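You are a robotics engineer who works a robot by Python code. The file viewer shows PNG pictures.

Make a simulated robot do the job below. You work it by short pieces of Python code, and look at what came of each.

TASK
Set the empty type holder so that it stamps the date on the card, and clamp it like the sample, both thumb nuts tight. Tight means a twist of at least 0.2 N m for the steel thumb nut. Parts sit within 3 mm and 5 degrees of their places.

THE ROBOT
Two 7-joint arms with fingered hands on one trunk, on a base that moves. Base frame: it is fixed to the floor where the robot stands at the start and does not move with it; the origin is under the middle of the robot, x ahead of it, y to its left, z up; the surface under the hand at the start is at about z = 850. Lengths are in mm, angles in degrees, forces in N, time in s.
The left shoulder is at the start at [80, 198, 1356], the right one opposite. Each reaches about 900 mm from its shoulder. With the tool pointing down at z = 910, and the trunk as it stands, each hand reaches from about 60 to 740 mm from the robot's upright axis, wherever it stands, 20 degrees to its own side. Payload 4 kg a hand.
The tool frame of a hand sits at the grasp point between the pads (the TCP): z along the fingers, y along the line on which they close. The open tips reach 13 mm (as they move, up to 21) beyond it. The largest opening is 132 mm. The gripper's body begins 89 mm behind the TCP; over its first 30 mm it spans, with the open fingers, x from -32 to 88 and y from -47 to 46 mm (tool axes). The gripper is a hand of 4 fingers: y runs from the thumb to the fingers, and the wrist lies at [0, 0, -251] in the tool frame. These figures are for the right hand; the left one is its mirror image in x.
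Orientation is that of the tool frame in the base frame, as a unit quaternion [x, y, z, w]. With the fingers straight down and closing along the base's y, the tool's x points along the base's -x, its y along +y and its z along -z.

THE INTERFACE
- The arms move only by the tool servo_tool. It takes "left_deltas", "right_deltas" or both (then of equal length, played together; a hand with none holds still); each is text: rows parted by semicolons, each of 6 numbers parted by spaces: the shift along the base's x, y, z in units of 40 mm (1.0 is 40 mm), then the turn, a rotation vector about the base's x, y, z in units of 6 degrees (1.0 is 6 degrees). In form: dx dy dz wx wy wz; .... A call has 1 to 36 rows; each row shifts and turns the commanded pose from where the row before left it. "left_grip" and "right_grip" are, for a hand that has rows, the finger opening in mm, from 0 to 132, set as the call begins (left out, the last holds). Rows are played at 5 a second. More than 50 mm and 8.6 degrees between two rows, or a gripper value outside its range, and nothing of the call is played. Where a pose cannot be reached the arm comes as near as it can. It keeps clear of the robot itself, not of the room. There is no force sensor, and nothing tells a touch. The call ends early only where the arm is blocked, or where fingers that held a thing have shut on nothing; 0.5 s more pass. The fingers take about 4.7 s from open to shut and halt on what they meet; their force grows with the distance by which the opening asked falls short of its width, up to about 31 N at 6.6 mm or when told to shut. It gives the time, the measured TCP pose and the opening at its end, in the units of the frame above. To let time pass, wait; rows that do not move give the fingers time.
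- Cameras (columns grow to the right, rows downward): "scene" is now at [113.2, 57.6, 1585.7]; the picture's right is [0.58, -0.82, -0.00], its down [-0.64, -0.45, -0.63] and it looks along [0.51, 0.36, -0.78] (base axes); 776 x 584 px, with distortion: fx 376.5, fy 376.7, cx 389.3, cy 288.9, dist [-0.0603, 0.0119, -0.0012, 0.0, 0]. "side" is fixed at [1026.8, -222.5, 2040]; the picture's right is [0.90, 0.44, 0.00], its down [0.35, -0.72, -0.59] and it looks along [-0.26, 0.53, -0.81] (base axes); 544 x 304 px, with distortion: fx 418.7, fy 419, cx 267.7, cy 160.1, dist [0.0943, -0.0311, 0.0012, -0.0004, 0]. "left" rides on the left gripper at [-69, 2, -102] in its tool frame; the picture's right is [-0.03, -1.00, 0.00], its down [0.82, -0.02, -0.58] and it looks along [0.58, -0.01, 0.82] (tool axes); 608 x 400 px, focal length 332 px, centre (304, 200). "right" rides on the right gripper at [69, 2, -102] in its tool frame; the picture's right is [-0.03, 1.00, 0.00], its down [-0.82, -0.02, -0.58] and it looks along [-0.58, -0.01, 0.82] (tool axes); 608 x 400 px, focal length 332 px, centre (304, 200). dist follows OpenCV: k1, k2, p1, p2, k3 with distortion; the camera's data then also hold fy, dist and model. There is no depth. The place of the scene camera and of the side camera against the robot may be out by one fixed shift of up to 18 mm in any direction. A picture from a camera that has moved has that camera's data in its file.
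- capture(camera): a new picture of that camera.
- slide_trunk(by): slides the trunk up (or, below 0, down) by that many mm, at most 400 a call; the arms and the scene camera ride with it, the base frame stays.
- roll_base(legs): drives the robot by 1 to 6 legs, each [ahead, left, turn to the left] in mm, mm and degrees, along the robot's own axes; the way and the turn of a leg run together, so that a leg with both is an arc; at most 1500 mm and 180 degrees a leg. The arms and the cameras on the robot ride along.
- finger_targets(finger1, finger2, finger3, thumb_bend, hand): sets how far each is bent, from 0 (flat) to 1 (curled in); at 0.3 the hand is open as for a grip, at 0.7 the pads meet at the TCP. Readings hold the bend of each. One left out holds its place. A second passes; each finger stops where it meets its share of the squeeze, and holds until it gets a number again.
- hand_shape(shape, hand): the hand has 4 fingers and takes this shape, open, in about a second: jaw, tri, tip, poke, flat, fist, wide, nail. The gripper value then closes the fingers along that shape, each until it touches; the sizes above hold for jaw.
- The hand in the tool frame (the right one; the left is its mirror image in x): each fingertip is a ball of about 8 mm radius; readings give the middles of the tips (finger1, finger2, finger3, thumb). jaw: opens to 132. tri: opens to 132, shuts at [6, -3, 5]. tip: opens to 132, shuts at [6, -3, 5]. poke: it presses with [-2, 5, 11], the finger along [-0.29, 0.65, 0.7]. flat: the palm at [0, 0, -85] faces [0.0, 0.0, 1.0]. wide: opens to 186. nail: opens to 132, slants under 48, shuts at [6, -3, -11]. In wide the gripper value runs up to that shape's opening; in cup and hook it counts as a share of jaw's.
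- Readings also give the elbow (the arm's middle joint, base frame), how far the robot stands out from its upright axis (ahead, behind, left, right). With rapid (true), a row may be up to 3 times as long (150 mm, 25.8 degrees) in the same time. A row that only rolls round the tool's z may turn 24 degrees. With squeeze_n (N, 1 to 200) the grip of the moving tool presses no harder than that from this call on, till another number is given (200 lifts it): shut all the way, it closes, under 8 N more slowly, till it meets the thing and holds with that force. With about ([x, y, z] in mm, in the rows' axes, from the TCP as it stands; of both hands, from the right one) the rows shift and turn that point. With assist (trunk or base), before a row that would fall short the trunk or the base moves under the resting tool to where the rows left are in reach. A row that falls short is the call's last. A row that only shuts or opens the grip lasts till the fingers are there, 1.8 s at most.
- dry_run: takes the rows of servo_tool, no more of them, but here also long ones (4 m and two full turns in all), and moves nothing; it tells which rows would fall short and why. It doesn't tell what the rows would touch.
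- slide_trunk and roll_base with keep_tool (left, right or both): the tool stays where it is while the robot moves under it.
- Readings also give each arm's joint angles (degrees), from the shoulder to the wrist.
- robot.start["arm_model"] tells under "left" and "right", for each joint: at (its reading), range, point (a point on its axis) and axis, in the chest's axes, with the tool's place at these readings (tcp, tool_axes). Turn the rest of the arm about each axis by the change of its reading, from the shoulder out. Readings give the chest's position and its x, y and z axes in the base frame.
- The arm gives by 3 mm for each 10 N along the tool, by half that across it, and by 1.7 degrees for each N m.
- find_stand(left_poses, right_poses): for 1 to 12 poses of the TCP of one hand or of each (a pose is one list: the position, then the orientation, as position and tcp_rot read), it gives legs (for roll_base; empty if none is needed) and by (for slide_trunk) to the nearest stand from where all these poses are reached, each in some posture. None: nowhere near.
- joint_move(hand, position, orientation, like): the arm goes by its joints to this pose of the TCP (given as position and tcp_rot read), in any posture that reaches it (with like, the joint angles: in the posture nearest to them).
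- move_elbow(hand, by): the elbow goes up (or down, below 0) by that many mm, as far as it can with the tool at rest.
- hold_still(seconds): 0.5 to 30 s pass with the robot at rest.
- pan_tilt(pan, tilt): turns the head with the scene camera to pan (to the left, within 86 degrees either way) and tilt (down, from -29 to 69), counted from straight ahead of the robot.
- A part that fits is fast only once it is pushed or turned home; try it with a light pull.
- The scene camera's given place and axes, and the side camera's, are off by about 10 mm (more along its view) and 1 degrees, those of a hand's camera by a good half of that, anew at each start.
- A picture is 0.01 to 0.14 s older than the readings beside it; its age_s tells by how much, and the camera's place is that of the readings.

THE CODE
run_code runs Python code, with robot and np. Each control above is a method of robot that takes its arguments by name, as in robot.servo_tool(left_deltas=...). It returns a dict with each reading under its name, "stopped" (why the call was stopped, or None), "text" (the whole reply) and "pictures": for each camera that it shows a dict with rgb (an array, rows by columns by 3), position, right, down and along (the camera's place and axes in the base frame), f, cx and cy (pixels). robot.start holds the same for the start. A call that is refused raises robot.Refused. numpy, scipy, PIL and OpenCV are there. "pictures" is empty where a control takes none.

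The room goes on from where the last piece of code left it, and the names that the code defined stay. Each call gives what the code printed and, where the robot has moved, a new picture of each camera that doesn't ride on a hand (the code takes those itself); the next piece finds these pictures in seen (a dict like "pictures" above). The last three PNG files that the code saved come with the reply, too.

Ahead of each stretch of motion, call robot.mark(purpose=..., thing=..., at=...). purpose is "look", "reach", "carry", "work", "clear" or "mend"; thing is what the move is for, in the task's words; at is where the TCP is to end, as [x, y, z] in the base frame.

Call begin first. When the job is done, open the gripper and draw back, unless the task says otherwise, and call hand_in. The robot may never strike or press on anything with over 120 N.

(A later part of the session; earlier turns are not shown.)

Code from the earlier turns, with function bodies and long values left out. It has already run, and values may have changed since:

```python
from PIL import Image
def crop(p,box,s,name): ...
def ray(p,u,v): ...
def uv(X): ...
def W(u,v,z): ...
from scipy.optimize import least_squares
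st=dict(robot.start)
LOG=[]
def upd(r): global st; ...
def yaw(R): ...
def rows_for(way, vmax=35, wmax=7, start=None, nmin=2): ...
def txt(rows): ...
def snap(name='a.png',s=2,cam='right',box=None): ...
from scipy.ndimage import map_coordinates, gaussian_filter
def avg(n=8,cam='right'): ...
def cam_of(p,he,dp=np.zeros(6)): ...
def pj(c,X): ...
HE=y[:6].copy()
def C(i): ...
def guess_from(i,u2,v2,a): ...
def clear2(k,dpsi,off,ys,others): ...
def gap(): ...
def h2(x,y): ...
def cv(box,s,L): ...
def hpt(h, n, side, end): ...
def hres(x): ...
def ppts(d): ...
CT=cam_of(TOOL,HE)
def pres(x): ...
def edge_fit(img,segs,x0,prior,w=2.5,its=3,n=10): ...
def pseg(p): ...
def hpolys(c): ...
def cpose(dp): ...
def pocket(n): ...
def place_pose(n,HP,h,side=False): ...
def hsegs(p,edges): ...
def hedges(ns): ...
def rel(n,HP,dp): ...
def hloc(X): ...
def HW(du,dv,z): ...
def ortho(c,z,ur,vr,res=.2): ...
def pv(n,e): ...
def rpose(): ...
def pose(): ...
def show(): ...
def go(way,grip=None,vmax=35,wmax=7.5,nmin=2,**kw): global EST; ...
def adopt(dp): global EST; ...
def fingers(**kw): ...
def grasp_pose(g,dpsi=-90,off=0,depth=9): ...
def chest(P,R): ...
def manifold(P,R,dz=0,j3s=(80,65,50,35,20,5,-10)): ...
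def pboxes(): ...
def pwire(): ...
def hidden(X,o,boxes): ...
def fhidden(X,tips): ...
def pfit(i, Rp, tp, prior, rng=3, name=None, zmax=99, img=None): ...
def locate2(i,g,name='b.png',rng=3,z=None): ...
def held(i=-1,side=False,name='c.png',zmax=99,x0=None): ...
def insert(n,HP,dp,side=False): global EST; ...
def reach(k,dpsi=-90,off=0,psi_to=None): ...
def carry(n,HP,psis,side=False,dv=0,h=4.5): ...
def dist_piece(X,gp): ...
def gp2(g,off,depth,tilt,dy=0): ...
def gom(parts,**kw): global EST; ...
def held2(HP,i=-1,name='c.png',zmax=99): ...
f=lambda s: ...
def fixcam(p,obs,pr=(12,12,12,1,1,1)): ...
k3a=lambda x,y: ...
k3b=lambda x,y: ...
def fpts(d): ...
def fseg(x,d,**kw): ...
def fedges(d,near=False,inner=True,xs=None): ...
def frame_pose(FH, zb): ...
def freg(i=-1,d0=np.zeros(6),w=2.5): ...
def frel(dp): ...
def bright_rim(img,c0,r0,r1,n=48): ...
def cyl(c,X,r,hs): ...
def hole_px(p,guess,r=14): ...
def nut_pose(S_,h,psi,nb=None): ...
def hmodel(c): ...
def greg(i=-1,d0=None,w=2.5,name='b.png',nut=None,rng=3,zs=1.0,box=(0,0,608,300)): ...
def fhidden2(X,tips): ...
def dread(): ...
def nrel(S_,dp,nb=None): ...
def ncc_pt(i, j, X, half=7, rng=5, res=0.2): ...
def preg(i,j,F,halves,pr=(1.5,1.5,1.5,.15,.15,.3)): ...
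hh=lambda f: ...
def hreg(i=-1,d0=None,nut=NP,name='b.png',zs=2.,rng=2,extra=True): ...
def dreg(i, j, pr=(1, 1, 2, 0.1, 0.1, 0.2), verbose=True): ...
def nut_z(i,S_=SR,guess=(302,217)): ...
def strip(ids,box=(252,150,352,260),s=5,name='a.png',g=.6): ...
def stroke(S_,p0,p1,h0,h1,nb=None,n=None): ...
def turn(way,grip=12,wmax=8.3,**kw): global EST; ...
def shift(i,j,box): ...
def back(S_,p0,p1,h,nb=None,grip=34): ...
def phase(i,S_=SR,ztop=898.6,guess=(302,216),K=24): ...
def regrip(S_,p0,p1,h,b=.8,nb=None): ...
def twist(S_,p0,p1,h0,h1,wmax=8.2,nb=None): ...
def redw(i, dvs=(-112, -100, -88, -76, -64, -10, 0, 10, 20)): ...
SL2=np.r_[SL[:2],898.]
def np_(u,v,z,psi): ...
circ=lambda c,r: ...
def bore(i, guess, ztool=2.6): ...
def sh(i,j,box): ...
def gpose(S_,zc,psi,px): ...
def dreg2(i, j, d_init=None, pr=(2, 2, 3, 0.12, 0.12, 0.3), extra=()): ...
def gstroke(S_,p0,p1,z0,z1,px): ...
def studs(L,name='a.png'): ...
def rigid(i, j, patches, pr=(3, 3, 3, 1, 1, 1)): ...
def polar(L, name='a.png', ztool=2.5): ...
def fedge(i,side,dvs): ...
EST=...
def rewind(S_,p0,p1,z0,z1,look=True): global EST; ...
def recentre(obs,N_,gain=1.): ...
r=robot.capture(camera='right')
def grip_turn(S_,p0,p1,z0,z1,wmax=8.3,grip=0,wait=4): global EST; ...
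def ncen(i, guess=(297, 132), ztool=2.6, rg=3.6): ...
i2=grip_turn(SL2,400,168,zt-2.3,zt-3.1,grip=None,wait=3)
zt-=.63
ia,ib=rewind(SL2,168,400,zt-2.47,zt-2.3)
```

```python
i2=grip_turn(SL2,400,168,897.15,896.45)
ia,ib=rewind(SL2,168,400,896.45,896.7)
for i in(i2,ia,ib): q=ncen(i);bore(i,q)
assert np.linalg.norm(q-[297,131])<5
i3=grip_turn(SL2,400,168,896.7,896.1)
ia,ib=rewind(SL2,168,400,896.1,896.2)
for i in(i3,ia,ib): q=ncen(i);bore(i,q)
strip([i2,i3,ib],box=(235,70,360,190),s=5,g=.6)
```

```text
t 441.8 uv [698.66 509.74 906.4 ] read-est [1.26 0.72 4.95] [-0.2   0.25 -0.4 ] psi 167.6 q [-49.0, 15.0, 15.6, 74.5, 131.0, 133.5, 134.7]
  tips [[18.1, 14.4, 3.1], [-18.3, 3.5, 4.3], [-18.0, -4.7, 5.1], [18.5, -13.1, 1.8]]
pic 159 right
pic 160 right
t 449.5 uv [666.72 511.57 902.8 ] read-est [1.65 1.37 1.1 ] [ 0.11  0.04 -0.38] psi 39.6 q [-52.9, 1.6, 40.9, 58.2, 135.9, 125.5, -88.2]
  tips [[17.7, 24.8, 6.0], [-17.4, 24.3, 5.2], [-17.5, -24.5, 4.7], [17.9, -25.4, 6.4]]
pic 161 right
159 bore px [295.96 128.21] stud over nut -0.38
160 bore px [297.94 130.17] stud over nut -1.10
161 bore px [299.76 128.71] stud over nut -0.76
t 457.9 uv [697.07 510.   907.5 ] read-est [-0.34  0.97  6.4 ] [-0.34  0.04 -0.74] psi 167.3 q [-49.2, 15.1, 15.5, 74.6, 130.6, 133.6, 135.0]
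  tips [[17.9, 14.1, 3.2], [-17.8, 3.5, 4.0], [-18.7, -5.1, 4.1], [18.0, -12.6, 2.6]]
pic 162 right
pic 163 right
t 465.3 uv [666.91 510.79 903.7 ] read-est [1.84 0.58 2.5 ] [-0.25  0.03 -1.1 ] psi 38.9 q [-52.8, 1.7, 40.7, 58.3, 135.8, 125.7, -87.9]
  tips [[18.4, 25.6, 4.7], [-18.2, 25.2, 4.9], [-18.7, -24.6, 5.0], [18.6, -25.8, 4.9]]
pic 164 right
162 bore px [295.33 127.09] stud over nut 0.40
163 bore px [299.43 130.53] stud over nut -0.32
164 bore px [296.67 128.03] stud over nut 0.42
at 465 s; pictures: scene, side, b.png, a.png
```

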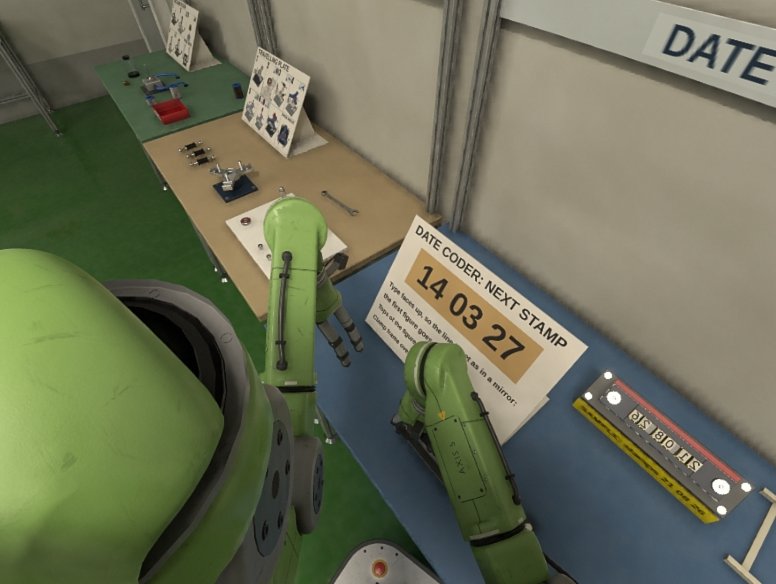

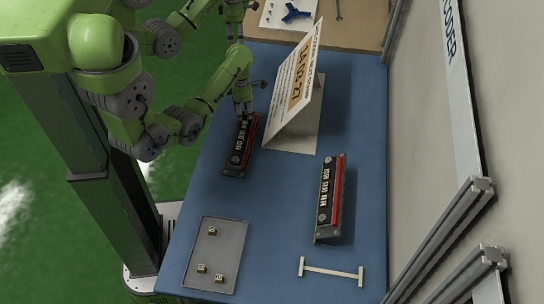

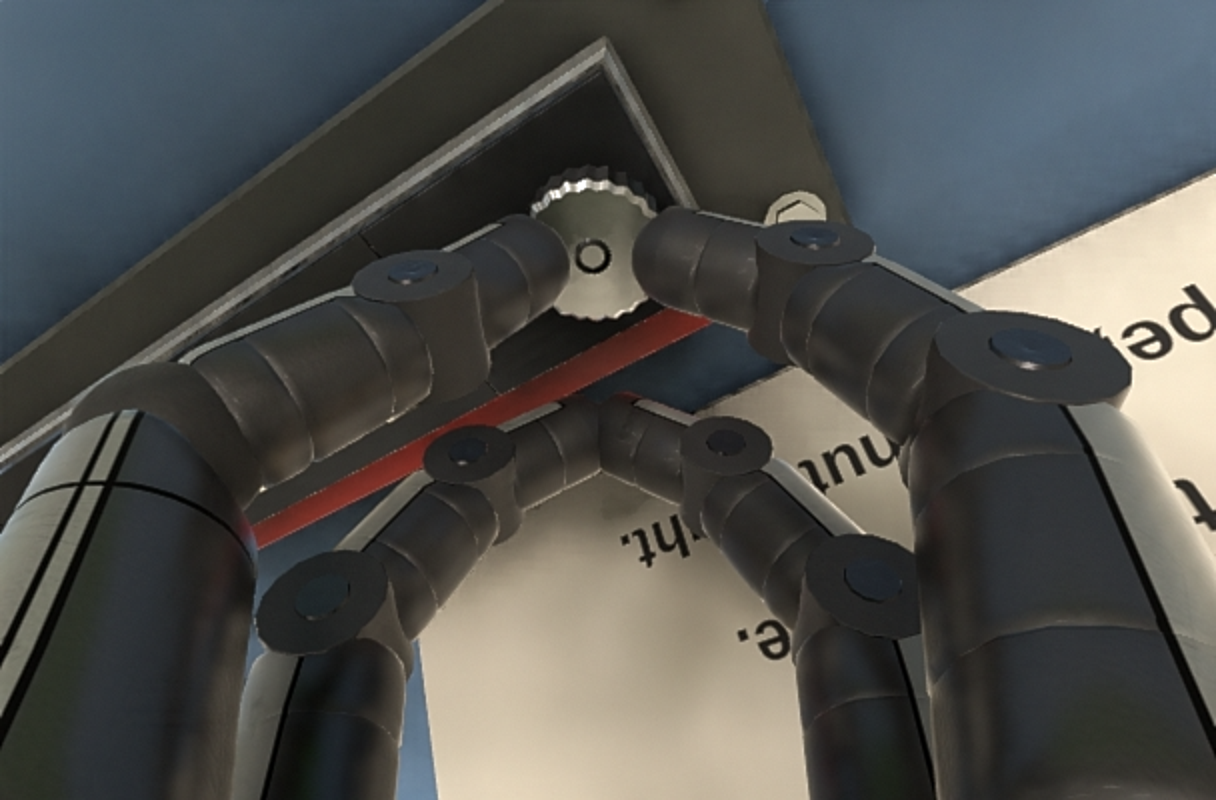

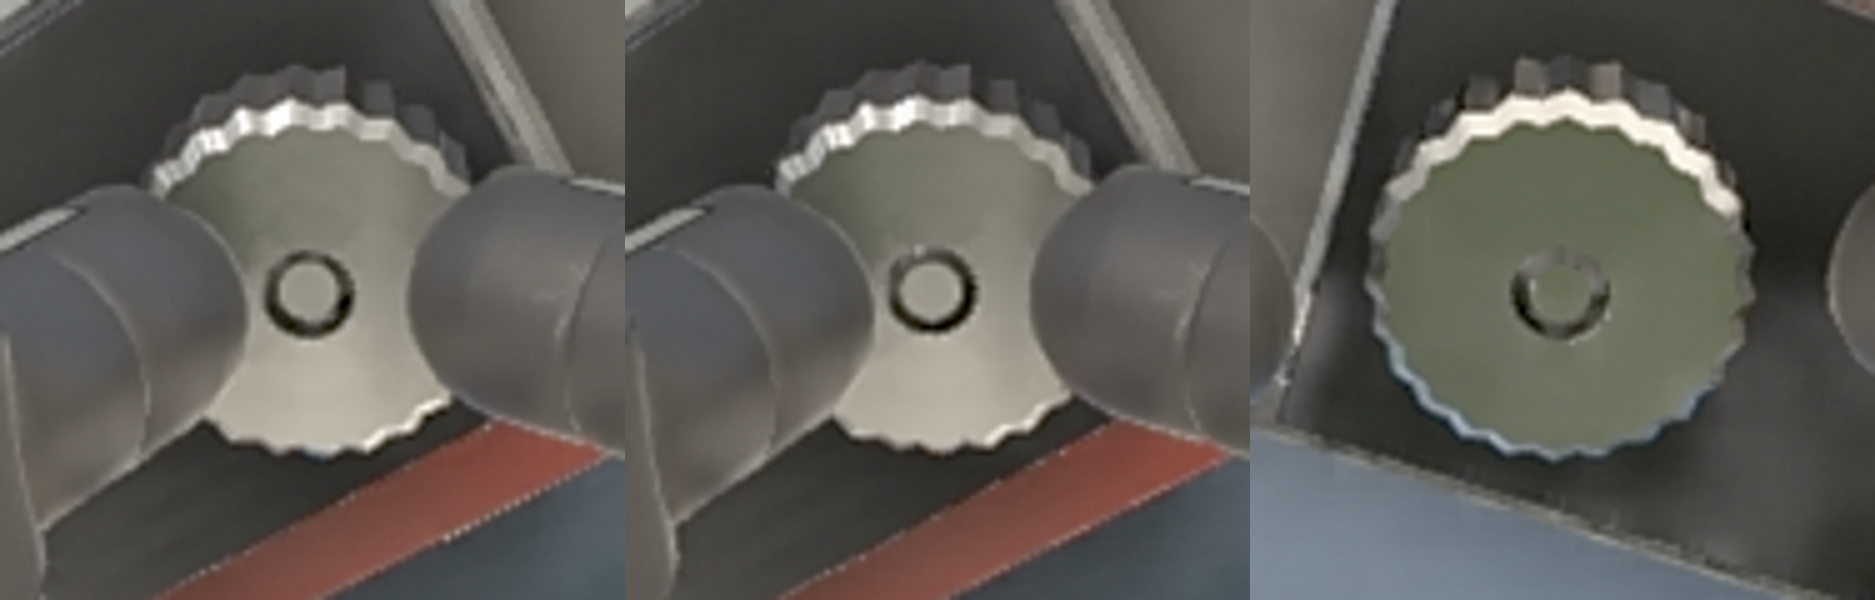

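```python
def nsize(i,q,ref=None):
    # radius of the top face's edge on the near and far sides, in the plane z=2.6 of the tool
    p=LOG[i];g=[gaussian_filter(np.sqrt(p['rgb'][...,c].astype(float).clip(0)),.6) for c in range(3)];r_=ray(CT,*q);X=CT['position']+r_*(2.6-CT['position'][2])/r_[2];out=[]
    rr=np.arange(10,14.5,.02)
    for lo,hi in((-30,30),(150,210),(75,105),(255,285)):
        t=np.radians(np.arange(lo,hi,.5));Pn=X+np.stack([np.outer(rr,np.cos(t)),np.outer(rr,np.sin(t)),np.zeros((len(rr),len(t)))],-1).reshape(-1,3);qq=pj(CT,Pn)[:,::-1].T
        v=np.mean([map_coordinates(a,qq,order=1).reshape(len(rr),-1).mean(1) for a in g],0);d=np.clip(-np.gradient(v),0,None);k=d.argmax();m=abs(rr-rr[k])<.8;out.append((rr[m]*d[m]).sum()/d[m].sum())
    print(i,np.round(q,1),np.round(out,2),'mean %.3f'%np.mean(out))
for i in (150,153,158,161,164,152,157,160,163): nsize(i,ncen(i))
pat=[((190,2,262,95),858),((275,2,600,100),877.7),((225,255,420,330),850)]
for i in (153,158,161,164):
    rigid(150,i,[((192,2,262,92),858),((280,0,420,45),877.7),((420,35,600,100),877.7),((490,100,600,150),877.7),((225,268,430,325),850),((120,355,290,398),0)],pr=(3,3,3,.5,.5,1))
```

```text
150 [296.5 133.6] [13.06 12.28 12.63 12.66] mean 12.659
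153 [295.1 130.5] [12.93 12.24 12.36 12.43] mean 12.489
158 [297.5 130.6] [13.03 12.13 12.47 12.53] mean 12.542
161 [299.9 128.7] [12.75 12.1  12.26 12.37] mean 12.370
164 [296.5 127.9] [12.65 12.24 12.39 12.38] mean 12.414
152 [299.  128.5] [12.96 11.97 12.37 11.66] mean 12.240
157 [296.4 131.6] [12.95 11.95 12.53 11.74] mean 12.290
160 [297.8 130.3] [12.86 11.8  12.36 11.62] mean 12.160
163 [299.4 130.6] [12.73 11.64 12.28 11.52] mean 12.042
150 153 shift [-0.32 -0.6   0.71] turn [ 0.04 -0.22 -0.05] sd [0.   0.01 0.01 0.   0.   0.  ]
150 158 shift [-0.76  0.1   0.81] turn [ 0.09  0.08 -0.22] sd [0.   0.01 0.01 0.   0.   0.  ]
150 161 shift [-0.88  0.99  2.25] turn [ 0.04 -0.27 -0.5 ] sd [0.   0.01 0.01 0.   0.   0.  ]
150 164 shift [-0.93 -0.09  1.7 ] turn [-0.12 -0.14 -0.98] sd [0.   0.01 0.01 0.   0.   0.  ]
at 465 s; pictures: none, as the robot has not moved
```

```python
adopt(np.r_[W(-.3,0,1.9),0,0,-.9])
a=gpose(SL2,895.5,400,18.)
robot.mark(purpose='work',thing='second thumb nut',at=[float(x) for x in a[0]])
go([a],vmax=2);p=snap(None);p['rgb']=avg(3);i0=len(LOG)-1;nsize(i0,ncen(i0))
def shut():
    r=upd(robot.servo_tool(right_deltas=txt([np.zeros(6)]*3),right_grip=0));assert not r.get('stopped');show();p=snap(None);p['rgb']=avg(3);return len(LOG)-1
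i1=shut();tp=np.array(st['right_fingertips'])
strip([i0,i1],box=(235,70,360,190),s=5,g=.6)
assert tp[0,1]-tp[3,1]>31.5
i2=grip_turn(SL2,400,175,895.4,895.1,grip=None,wait=0)
strip([i0,i1,i2],box=(235,70,360,190),s=5,g=.6)
```

```text
t 466.0 uv [665.57 509.41 901.3 ] read-est [ 0.5 -0.8  0.8] [-0.25  0.03 -0.12] psi 39.9 q [-52.9, 1.5, 40.5, 58.4, 136.1, 125.2, -88.3]
  tips [[18.4, 25.6, 4.7], [-18.2, 25.2, 4.9], [-18.7, -24.6, 5.0], [18.6, -25.8, 4.9]]
pic 165 right
165 [295.9 128.9] [13.04 12.31 12.68 12.47] mean 12.625
t 468.8 uv [666.   510.53 900.2 ] read-est [ 0.93  0.32 -0.3 ] [-0.25  0.03 -0.12] psi 39.9 q [-52.9, 1.7, 40.4, 58.3, 136.2, 125.1, -88.2]
  tips [[17.7, 18.5, 4.4], [-18.7, 4.2, 5.6], [-18.3, -4.7, 4.5], [17.9, -17.1, 4.1]]
pic 166 right
t 475.2 uv [700.26 511.68 898.7 ] read-est [ 1.94  0.65 -1.4 ] [-0.12 -0.11 -0.16] psi 174.8 q [-49.2, 14.9, 15.5, 73.7, 132.0, 131.2, 129.1]
  tips [[18.0, 17.1, 4.0], [-18.7, 4.2, 5.6], [-18.3, -4.7, 4.5], [17.9, -17.1, 4.1]]
pic 167 right
at 475 s; pictures: scene, side, b.png, a.png
```

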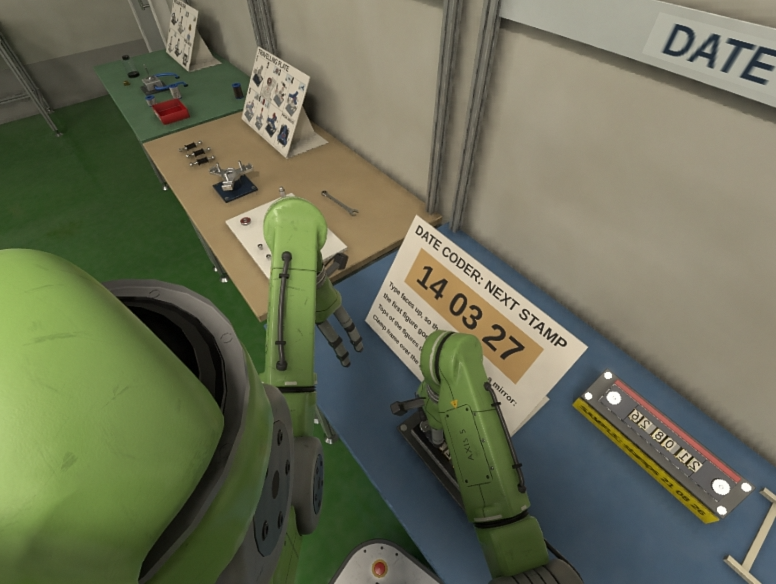

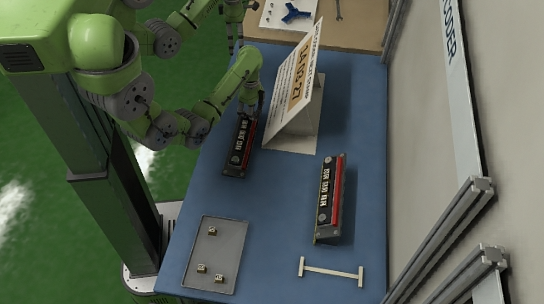

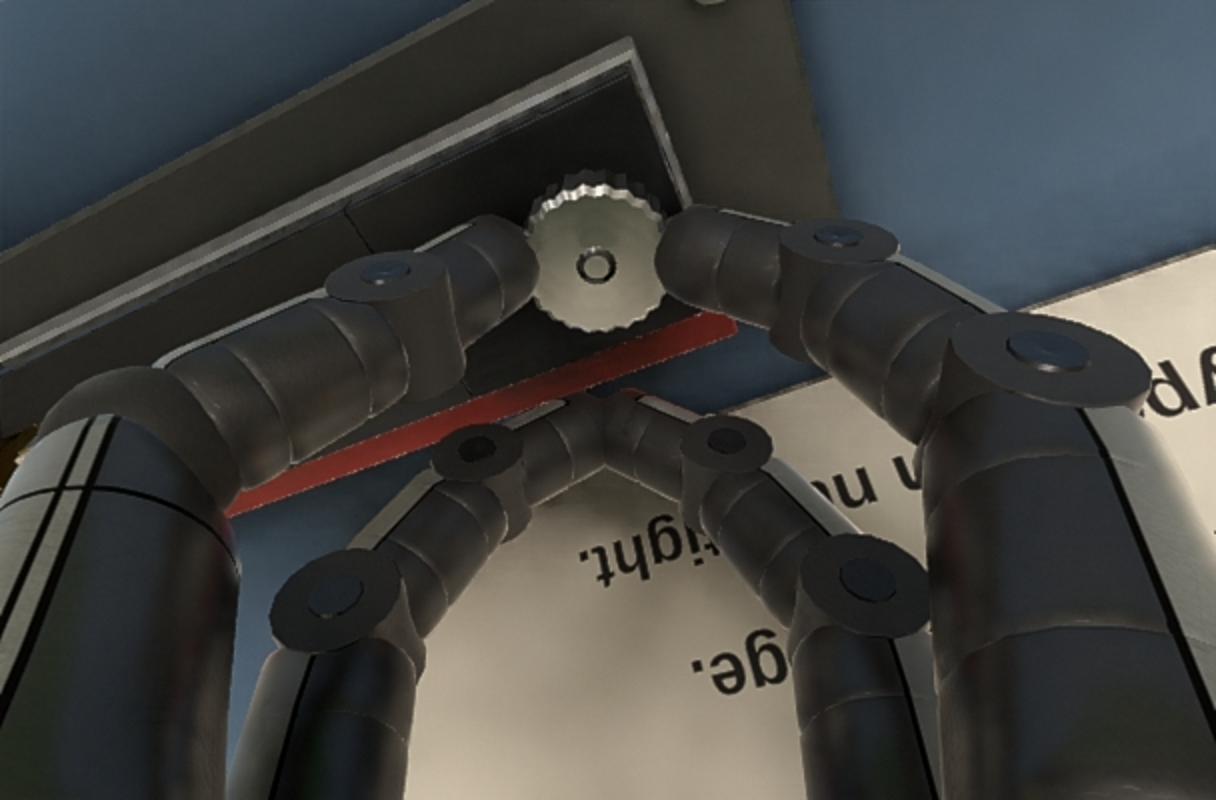

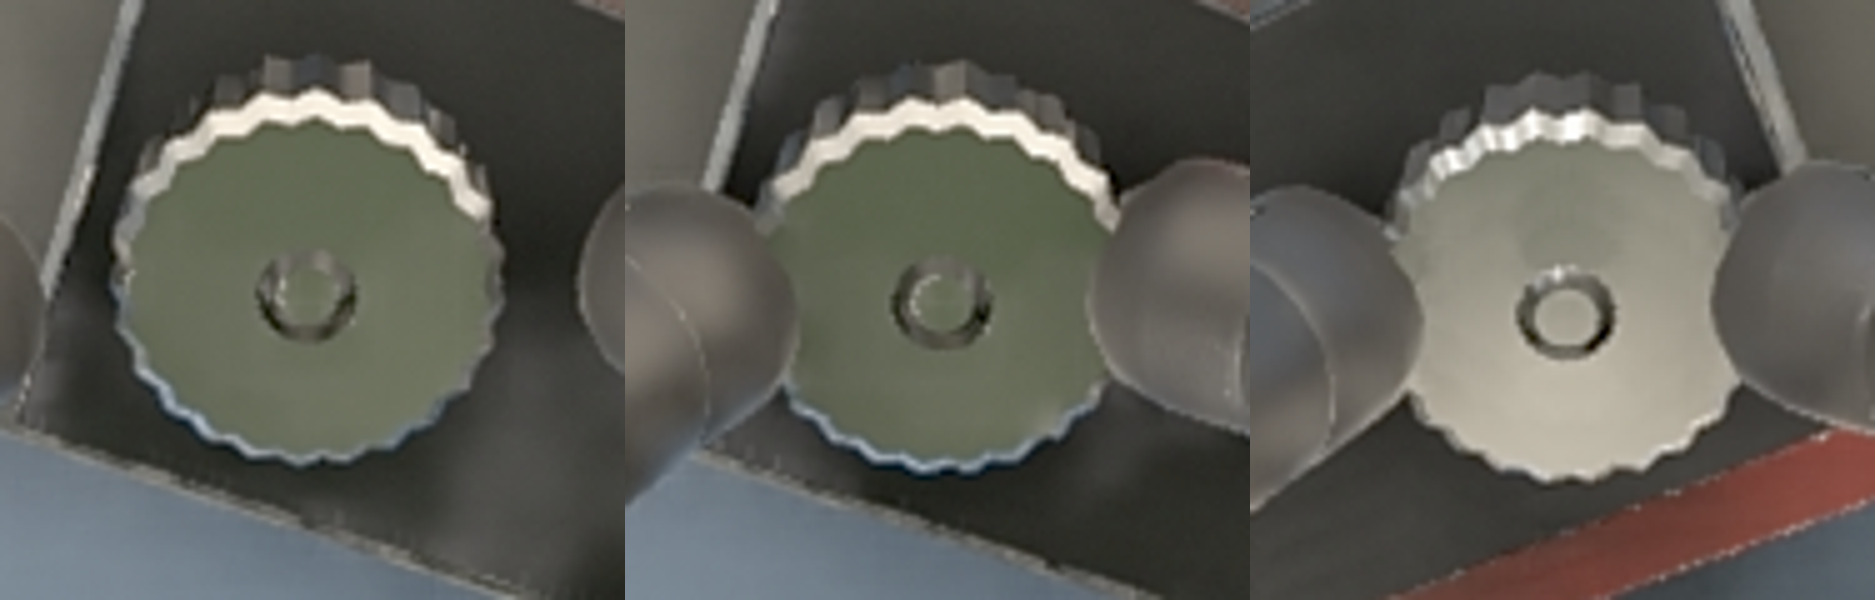

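```python
def knurl(i,q=None,guess=(297,132)):
    p=LOG[i];q=ncen(i,guess) if q is None else q;g=gaussian_filter(np.sqrt(p['rgb'].astype(float).clip(0).mean(2)),.6);r_=ray(CT,*q);X=CT['position']+r_*(2.6-CT['position'][2])/r_[2];rr=np.arange(10.8,14.5,.02);out=[]
    for lo,hi in((-37.5,37.5),(142.5,217.5)):
        t=np.radians(np.arange(lo,hi,.5));Pn=X+np.stack([np.outer(rr,np.cos(t)),np.outer(rr,np.sin(t)),np.zeros((len(rr),len(t)))],-1).reshape(-1,3)
        v=map_coordinates(g,pj(CT,Pn)[:,::-1].T,order=1).reshape(len(rr),-1);d=np.clip(-np.gradient(v,axis=0),0,None);k=d.mean(1).argmax();m=abs(rr-rr[k])<.9
        e=(rr[m,None]*d[m]**2).sum(0)/(d[m]**2).sum(0);e=e-np.polyval(np.polyfit(t,e,2),t);A=(e*np.exp(24j*t)).mean();out.append(A/abs(A))
    rel=[-np.degrees(np.angle(a))/24%15 for a in out];m=-np.degrees(np.angle(sum(out)))/24%15
    print(i,'psi %.1f'%yaw(p['R']),'px',np.round(q,1),'knurl in the hand %.1f'%m,np.round(rel,1),'in the room %.1f'%((m+yaw(p['R']))%15));return m
for i in (165,166,167,143,144,145): knurl(i)
ia,ib=rewind(SL2,175,400,895.1,895.0)
qa,qb=ncen(ia),ncen(ib);print(qa,qb,pj(C(ib),np.r_[SL2[:2],897.7]));nsize(ib,qb)
assert np.linalg.norm(qb-[297,131])<5
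i1=shut();tp=np.array(st['right_fingertips']);knurl(i1)
assert tp[0,1]-tp[3,1]>31.5
i2=grip_turn(SL2,400,272,895.0,894.9,grip=None,wait=0);knurl(i2)
strip([ib,i1,i2],box=(235,70,360,190),s=5,g=.6)
```

```text
165 psi 40.0 px [295.9 128.9] knurl in the hand 9.2 [8.9 9.6] in the room 4.2
166 psi 40.0 px [297.8 130.5] knurl in the hand 6.0 [5.6 6.5] in the room 1.0
167 psi 175.0 px [297.8 132.4] knurl in the hand 6.0 [6.2 5.9] in the room 1.0
143 psi 135.0 px [296.9 133.1] knurl in the hand 0.7 [0.5 0.9] in the room 0.7
144 psi 157.5 px [297.1 133.3] knurl in the hand 12.2 [12.  12.4] in the room 4.7
145 psi 225.0 px [296.5 133.4] knurl in the hand 14.6 [14.4 14.8] in the room 14.6
pic 168 right
t 482.6 uv [667.47 510.21 900.3 ] read-est [2.4 0.  0.3] [-0.08  0.22 -0.01] psi 40.0 q [-52.7, 1.8, 40.3, 58.3, 136.3, 125.2, -88.6]
  tips [[17.8, 24.6, 4.9], [-17.1, 25.3, 5.3], [-19.0, -25.0, 5.1], [18.1, -25.8, 5.3]]
pic 169 right
[296.48 133.58] [297.1 131. ] [[296.77 132.6 ]]
169 [297.1 131. ] [12.93 12.22 12.51 12.48] mean 12.535
t 484.9 uv [666.17 511.84 900.1 ] read-est [1.1  1.63 0.1 ] [-0.12  0.32 -0.27] psi 39.7 q [-52.6, 1.8, 40.2, 58.3, 136.4, 125.1, -88.4]
  tips [[18.3, 17.8, 4.4], [-18.1, 3.6, 3.8], [-17.8, -4.6, 4.2], [17.9, -16.5, 4.3]]
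pic 170 right
170 psi 40.0 px [296.3 132.3] knurl in the hand 9.9 [ 9.6 10.1] in the room 4.9
t 488.6 uv [687.21 536.05 898.9 ] read-est [ 1.3   1.09 -1.  ] [ 0.   -0.16 -0.38] psi 271.6 q [-51.6, 15.1, 22.3, 63.7, 135.4, 126.1, 37.9]
  tips [[18.3, 17.8, 4.4], [-18.1, 3.6, 3.8], [-17.8, -4.6, 4.2], [17.9, -16.5, 4.3]]
pic 171 right
171 psi 272.0 px [297.2 132. ] knurl in the hand 12.0 [11.9 12.2] in the room 14.0
at 489 s; pictures: scene, side, b.png, a.png
```

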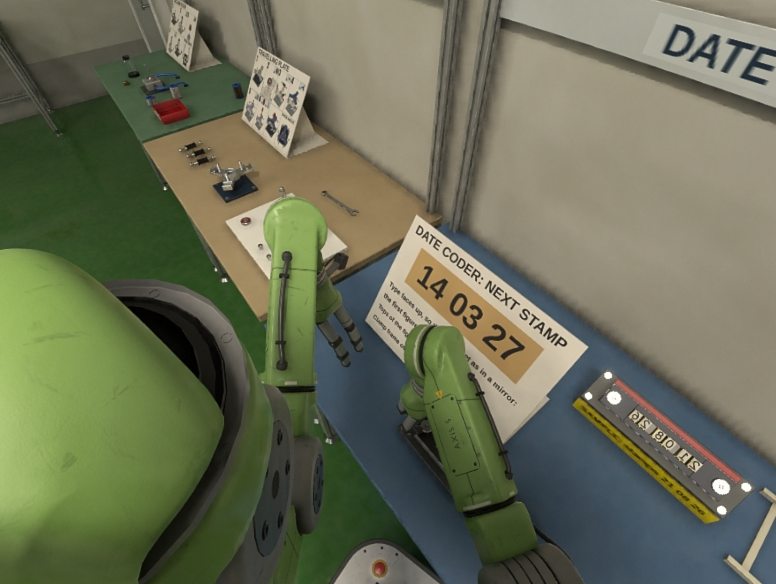

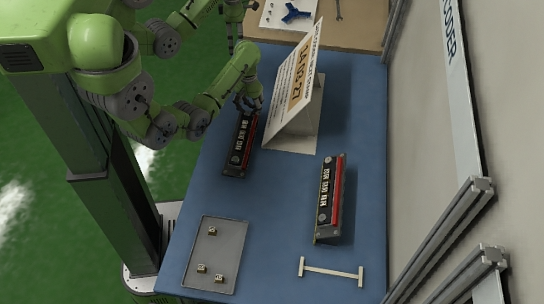

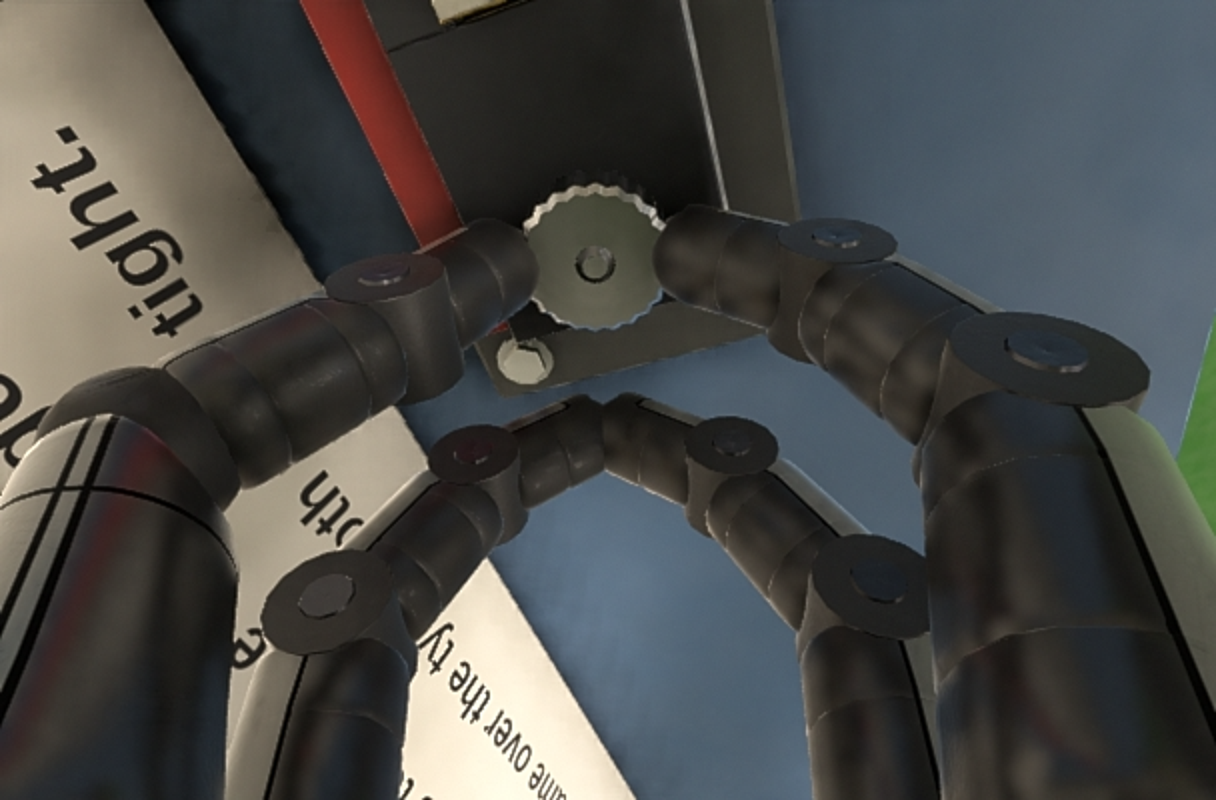

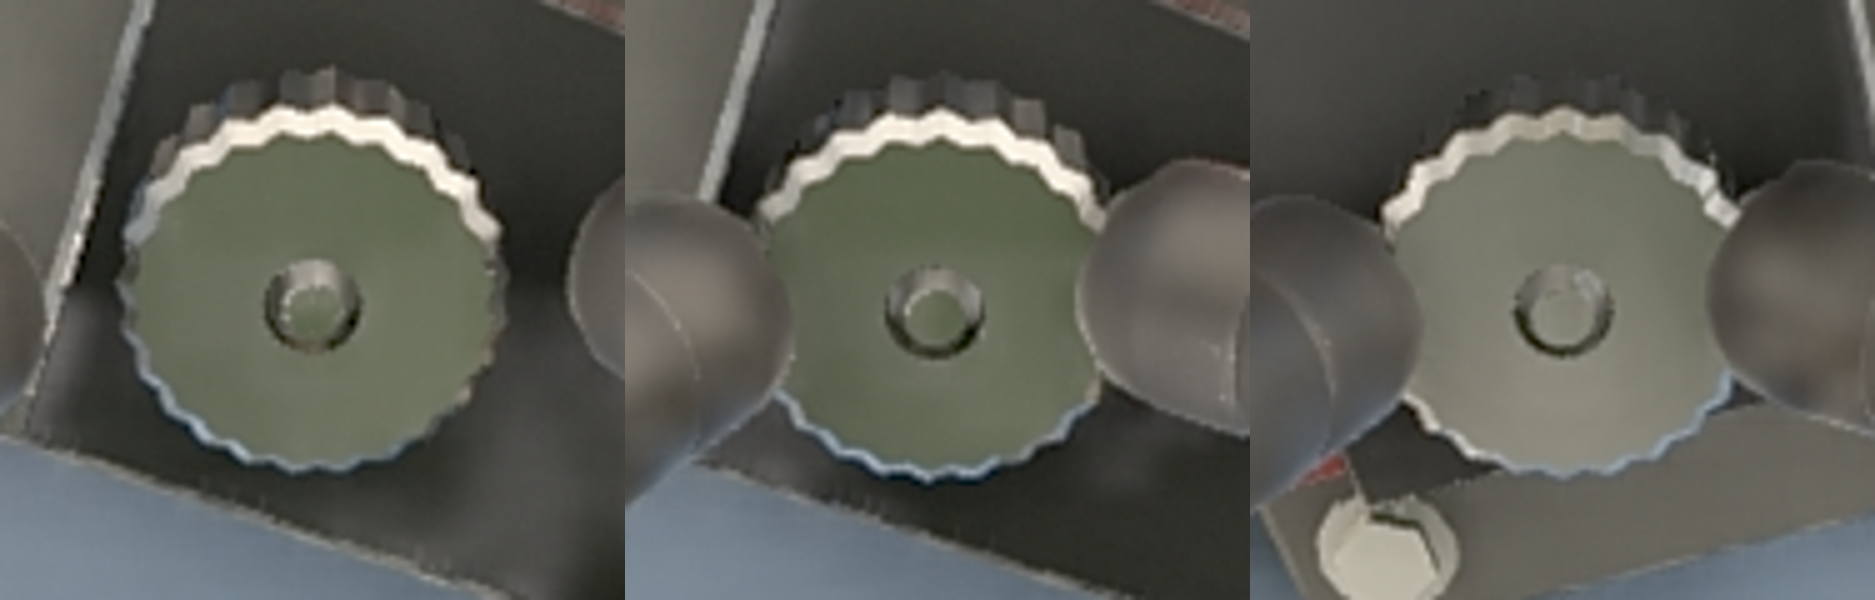

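```python
ps=272;prev=12.0
for k in range(4):
    i2=grip_turn(SL2,ps,ps-22.5,894.9,894.9,wmax=5,grip=None,wait=0);ps-=22.5;m=knurl(i2)
    d=(m-prev+3)%15-3;prev=m;print('lag step %.1f'%d)
    if d>3.5: break
strip(range(171,i2+1),box=(235,70,360,190),s=3,g=.6)
```

```text
t 490.2 uv [693.49 532.57 900.7 ] read-est [1.23 0.62 0.8 ] [0.   0.   0.14] psi 249.6 q [-50.7, 15.6, 20.5, 65.6, 134.9, 127.0, 58.7]
  tips [[18.3, 17.8, 4.4], [-18.1, 3.6, 3.8], [-17.8, -4.6, 4.2], [17.9, -16.5, 4.3]]
pic 172 right
172 psi 249.5 px [297.1 131.6] knurl in the hand 10.8 [10.5 11.1] in the room 5.3
lag step -1.2
t 491.7 uv [698.78 527.82 899.6 ] read-est [ 1.81  1.07 -0.3 ] [ 0.15 -0.06  0.13] psi 227.1 q [-50.1, 15.8, 18.7, 67.8, 134.3, 127.7, 80.0]
  tips [[18.3, 17.8, 4.4], [-18.1, 3.6, 3.8], [-17.8, -4.6, 4.2], [17.9, -16.5, 4.3]]
pic 173 right
173 psi 227.0 px [297.  131.7] knurl in the hand 10.4 [10.2 10.5] in the room 12.4
lag step -0.4
t 493.1 uv [700.08 520.06 900.2 ] read-est [ 0.74 -0.08  0.3 ] [-0.15 -0.38  0.32] psi 204.8 q [-49.7, 15.8, 17.2, 69.9, 133.1, 129.1, 100.9]
  tips [[18.3, 17.8, 4.4], [-18.1, 3.6, 3.8], [-17.8, -4.6, 4.2], [17.9, -16.5, 4.3]]
pic 174 right
174 psi 204.5 px [296.8 131.3] knurl in the hand 10.5 [10.8 10.3] in the room 5.0
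lag step 0.2
t 494.6 uv [700.59 513.56 900.3 ] read-est [1.61 0.44 0.4 ] [-0.23 -0.23  0.06] psi 182.1 q [-49.2, 15.3, 15.9, 72.6, 132.3, 130.7, 122.2]
  tips [[18.3, 17.8, 4.4], [-18.1, 3.6, 3.8], [-17.8, -4.6, 4.2], [17.9, -16.5, 4.3]]
pic 175 right
175 psi 182.0 px [296.7 131.9] knurl in the hand 11.0 [10.7 11.4] in the room 13.0
lag step 0.5
at 495 s; pictures: scene, side, b.png, a.png
```

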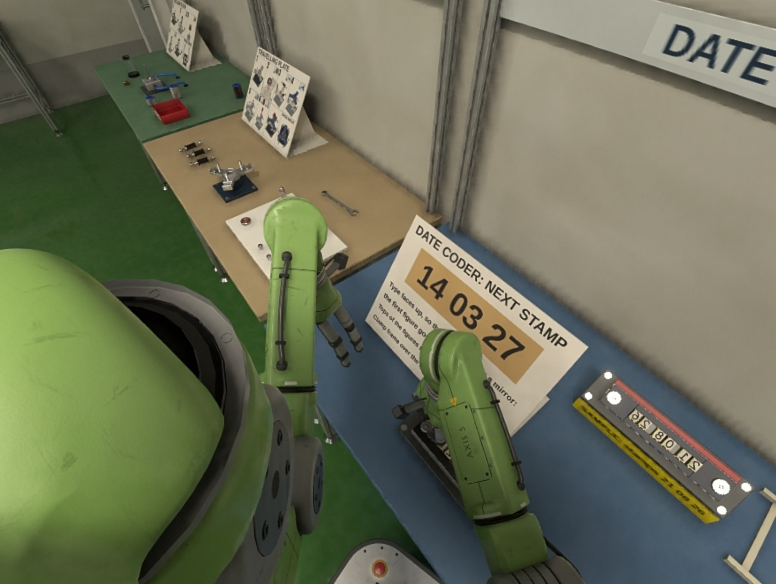

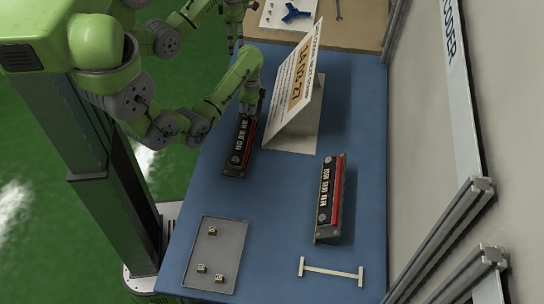

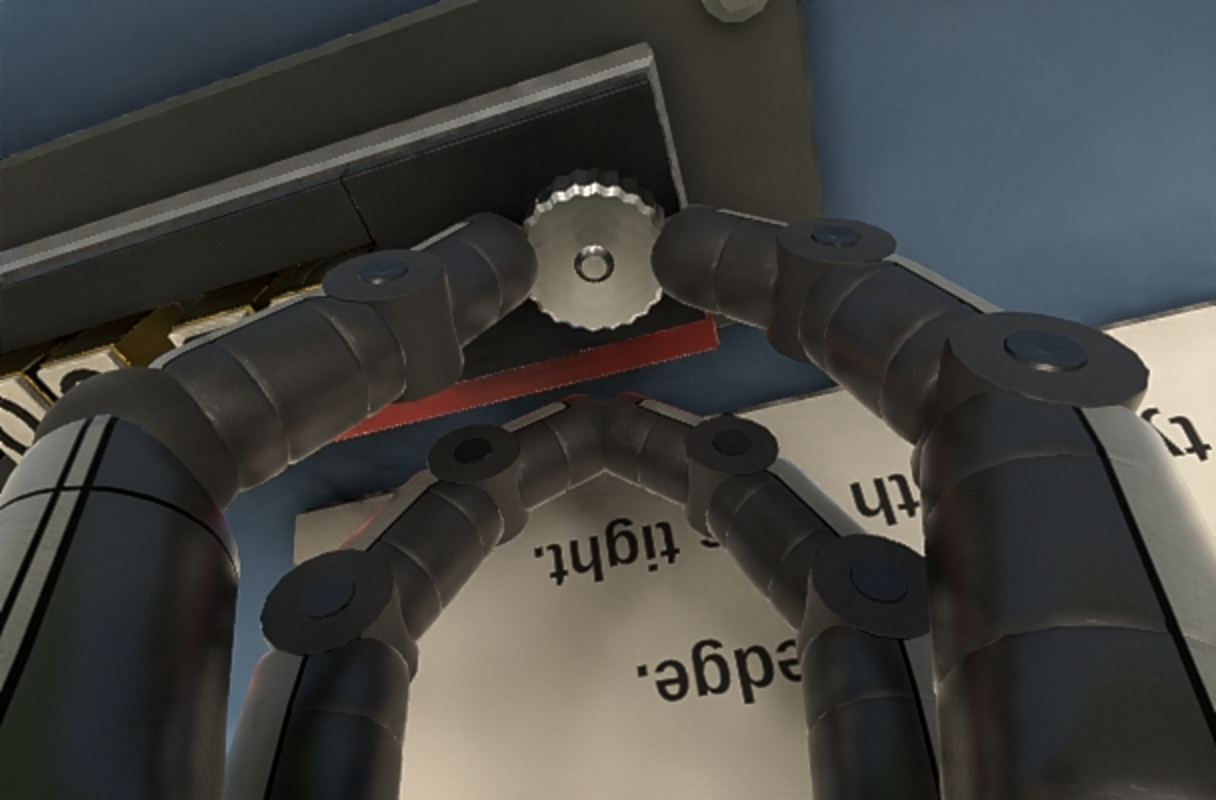

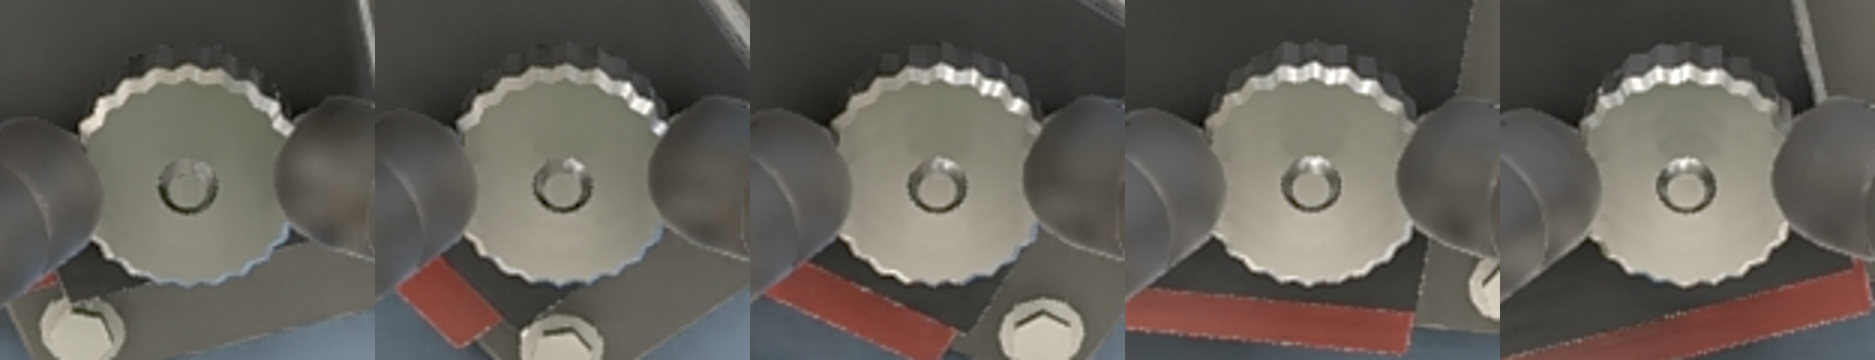

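```python
import inspect
show()
print(len(LOG))
```

```text
t 494.6 uv [700.59 513.56 900.3 ] read-est [1.61 0.44 0.4 ] [-0.23 -0.23  0.06] psi 182.1 q [-49.2, 15.3, 15.9, 72.6, 132.3, 130.7, 122.2]
  tips [[18.3, 17.8, 4.4], [-18.1, 3.6, 3.8], [-17.8, -4.6, 4.2], [17.9, -16.5, 4.3]]
176
at 495 s; pictures: none, as the robot has not moved
```

```python
p=snap('a.png');p['rgb']=avg(4);knurl(len(LOG)-1)
for i in range(168,176):
    try: knurl(i)
    except Exception as e: print(i,e)
r=robot.capture(camera='scene');Image.fromarray(r['pictures']['scene']['rgb']).save('b.png')
r=robot.capture(camera='side');Image.fromarray(r['pictures']['side']['rgb']).resize((1088,608)).save('c.png')
```

```text
pic 176 right
176 psi 182.0 px [296.7 131.9] knurl in the hand 11.0 [10.7 11.4] in the room 13.0
168 psi 179.0 px [296.5 133.6] knurl in the hand 2.4 [2.3 2.6] in the room 1.4
169 psi 40.0 px [297.1 131. ] knurl in the hand 6.3 [6.2 6.5] in the room 1.3
170 psi 40.0 px [296.3 132.3] knurl in the hand 9.9 [ 9.6 10.1] in the room 4.9
171 psi 272.0 px [297.2 132. ] knurl in the hand 12.0 [11.9 12.2] in the room 14.0
172 psi 249.5 px [297.1 131.6] knurl in the hand 10.8 [10.5 11.1] in the room 5.3
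173 psi 227.0 px [297.  131.7] knurl in the hand 10.4 [10.2 10.5] in the room 12.4
174 psi 204.5 px [296.8 131.3] knurl in the hand 10.5 [10.8 10.3] in the room 5.0
175 psi 182.0 px [296.7 131.9] knurl in the hand 11.0 [10.7 11.4] in the room 13.0
at 495 s; pictures: a.png, b.png, c.png
```

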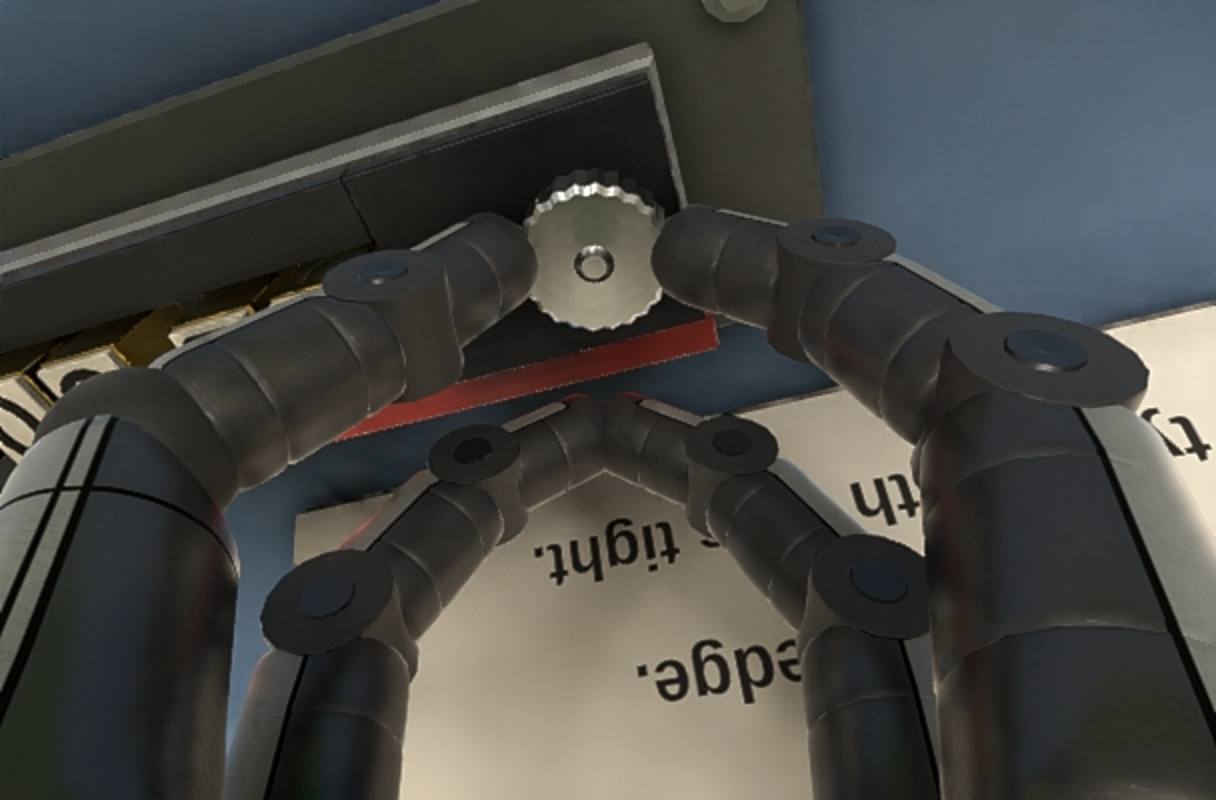

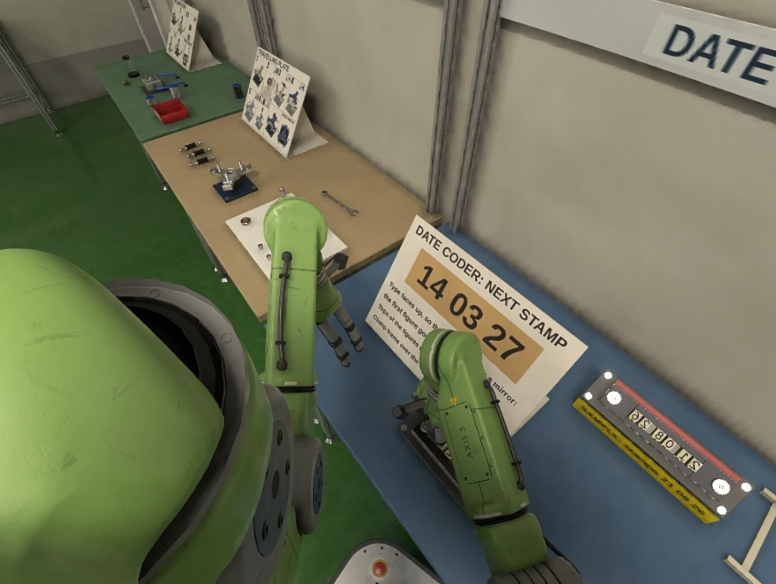

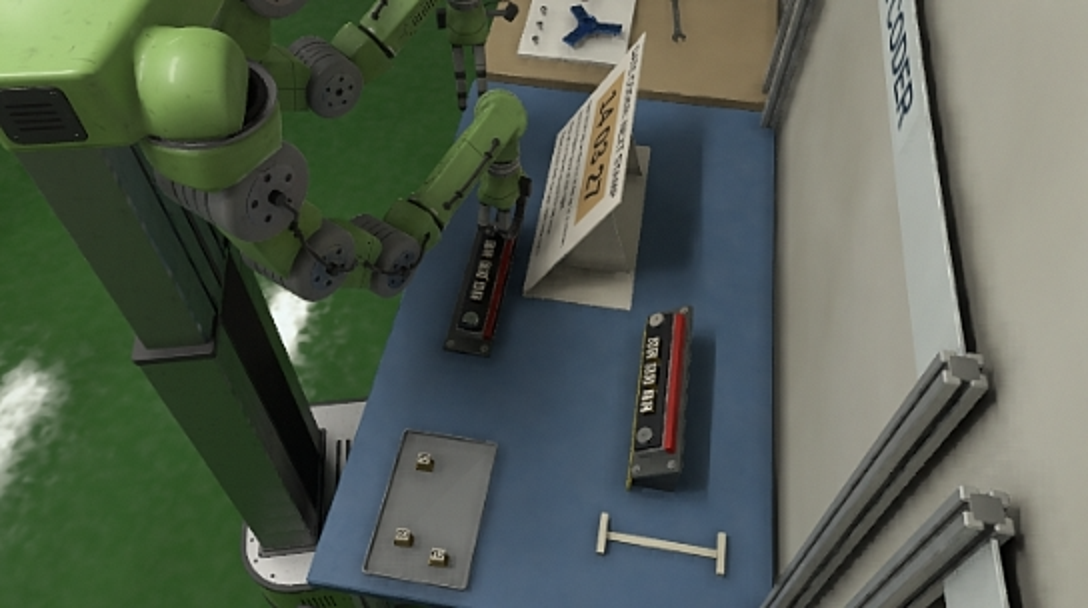

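```python
a,b=rewind(SL2,182,400,894.9,894.9)
for i in (a,b): 
    q=ncen(i);print(q);knurl(i,q)
print(nsize(b,ncen(b)))
crop(LOG[b],(0,0,608,400),2,'a.png');strip([176,a,b],(247,80,347,180),4,'b.png')
```

```text
pic 177 right
t 501.9 uv [666.56 510.68 901.3 ] read-est [1.49 0.47 1.4 ] [-0.08  0.22 -0.12] psi 39.9 q [-52.7, 1.8, 40.2, 58.3, 136.4, 125.0, -88.4]
  tips [[17.9, 25.1, 5.1], [-18.0, 25.0, 5.0], [-17.8, -24.1, 4.7], [17.8, -25.7, 4.9]]
pic 178 right
[296.79 128.13]
177 psi 186.0 px [296.8 128.1] knurl in the hand 6.9 [6.9 6.9] in the room 12.9
[297.09 130.85]
178 psi 40.0 px [297.1 130.9] knurl in the hand 2.9 [2.6 3.1] in the room 12.9
178 [297.1 130.9] [12.97 12.14 12.43 12.48] mean 12.503
None
Traceback (most recent call last):
  File "code161", line 5, in <module>
    crop(LOG[b],(0,0,608,400),2,'a.png');strip([176,a,b],(247,80,347,180),4,'b.png')
    ~~~~^^^^^^^^^^^^^^^^^^^^^^^^^^^^^^^^
  File "code1", line 12, in crop
    im=Image.fromarray(p['rgb'] if isinstance(p,dict) else p).crop(box)
       ~~~~~~~~~~~~~~~^^^^^^^^^^^^^^^^^^^^^^^^^^^^^^^^^^^^^^^
TypeError: Cannot handle this data type: (1, 1, 3), <f8
at 502 s; pictures: scene, side
```

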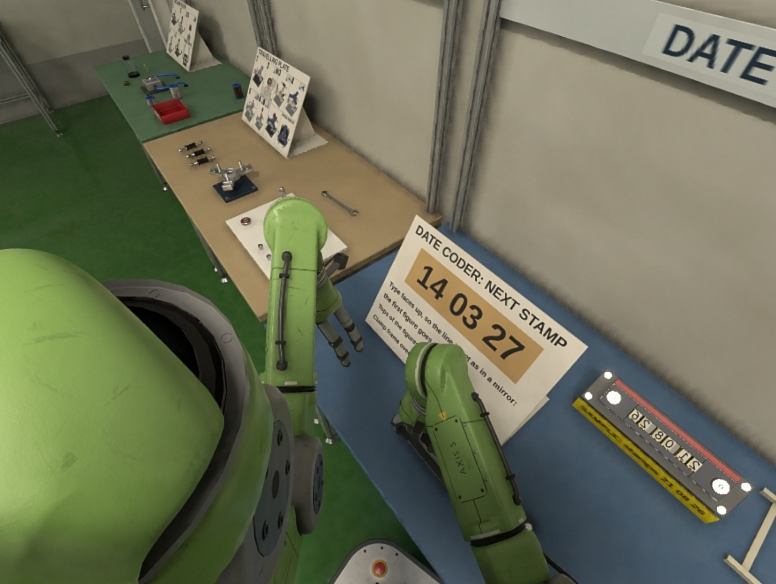

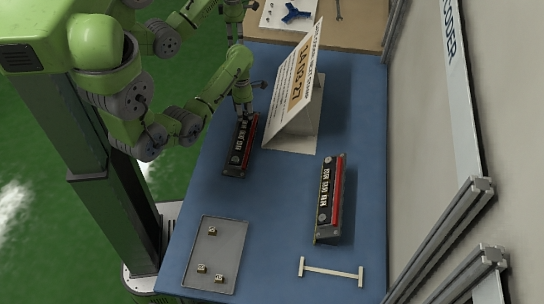

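```python
adopt(np.array([0,0,.8,0,0,0]))
s=gpose(SL2,894.9,400,18.)
robot.mark(purpose='work',thing='thumb nut',at=[float(x) for x in gpose(SL2,894.8,332.5,18.)[0]])
rows=rows_for([s],5,2,nmin=2)+[np.zeros(6)]
r=upd(robot.servo_tool(right_deltas=txt(rows),right_grip=0));assert not r.get('stopped');EST=s;show()
p=snap('a.png');p['rgb']=avg(3);i0=len(LOG)-1;knurl(i0);nsize(i0,ncen(i0))
```

```text
t 504.8 uv [667.77 511.27 900.3 ] read-est [2.7  1.06 0.4 ] [-0.12  0.32 -0.01] psi 40.0 q [-52.6, 2.0, 40.1, 58.2, 136.5, 124.8, -88.5]
  tips [[18.3, 17.2, 3.3], [-18.2, 5.4, 4.0], [-18.0, -4.6, 3.7], [19.0, -17.1, 4.6]]
pic 179 right
179 psi 40.0 px [296.2 137.4] knurl in the hand 2.5 [1.9 3. ] in the room 12.5
179 [296.2 137.4] [13.08 12.42 10.33 10.58] mean 11.602
at 505 s; pictures: scene, side, a.png
```

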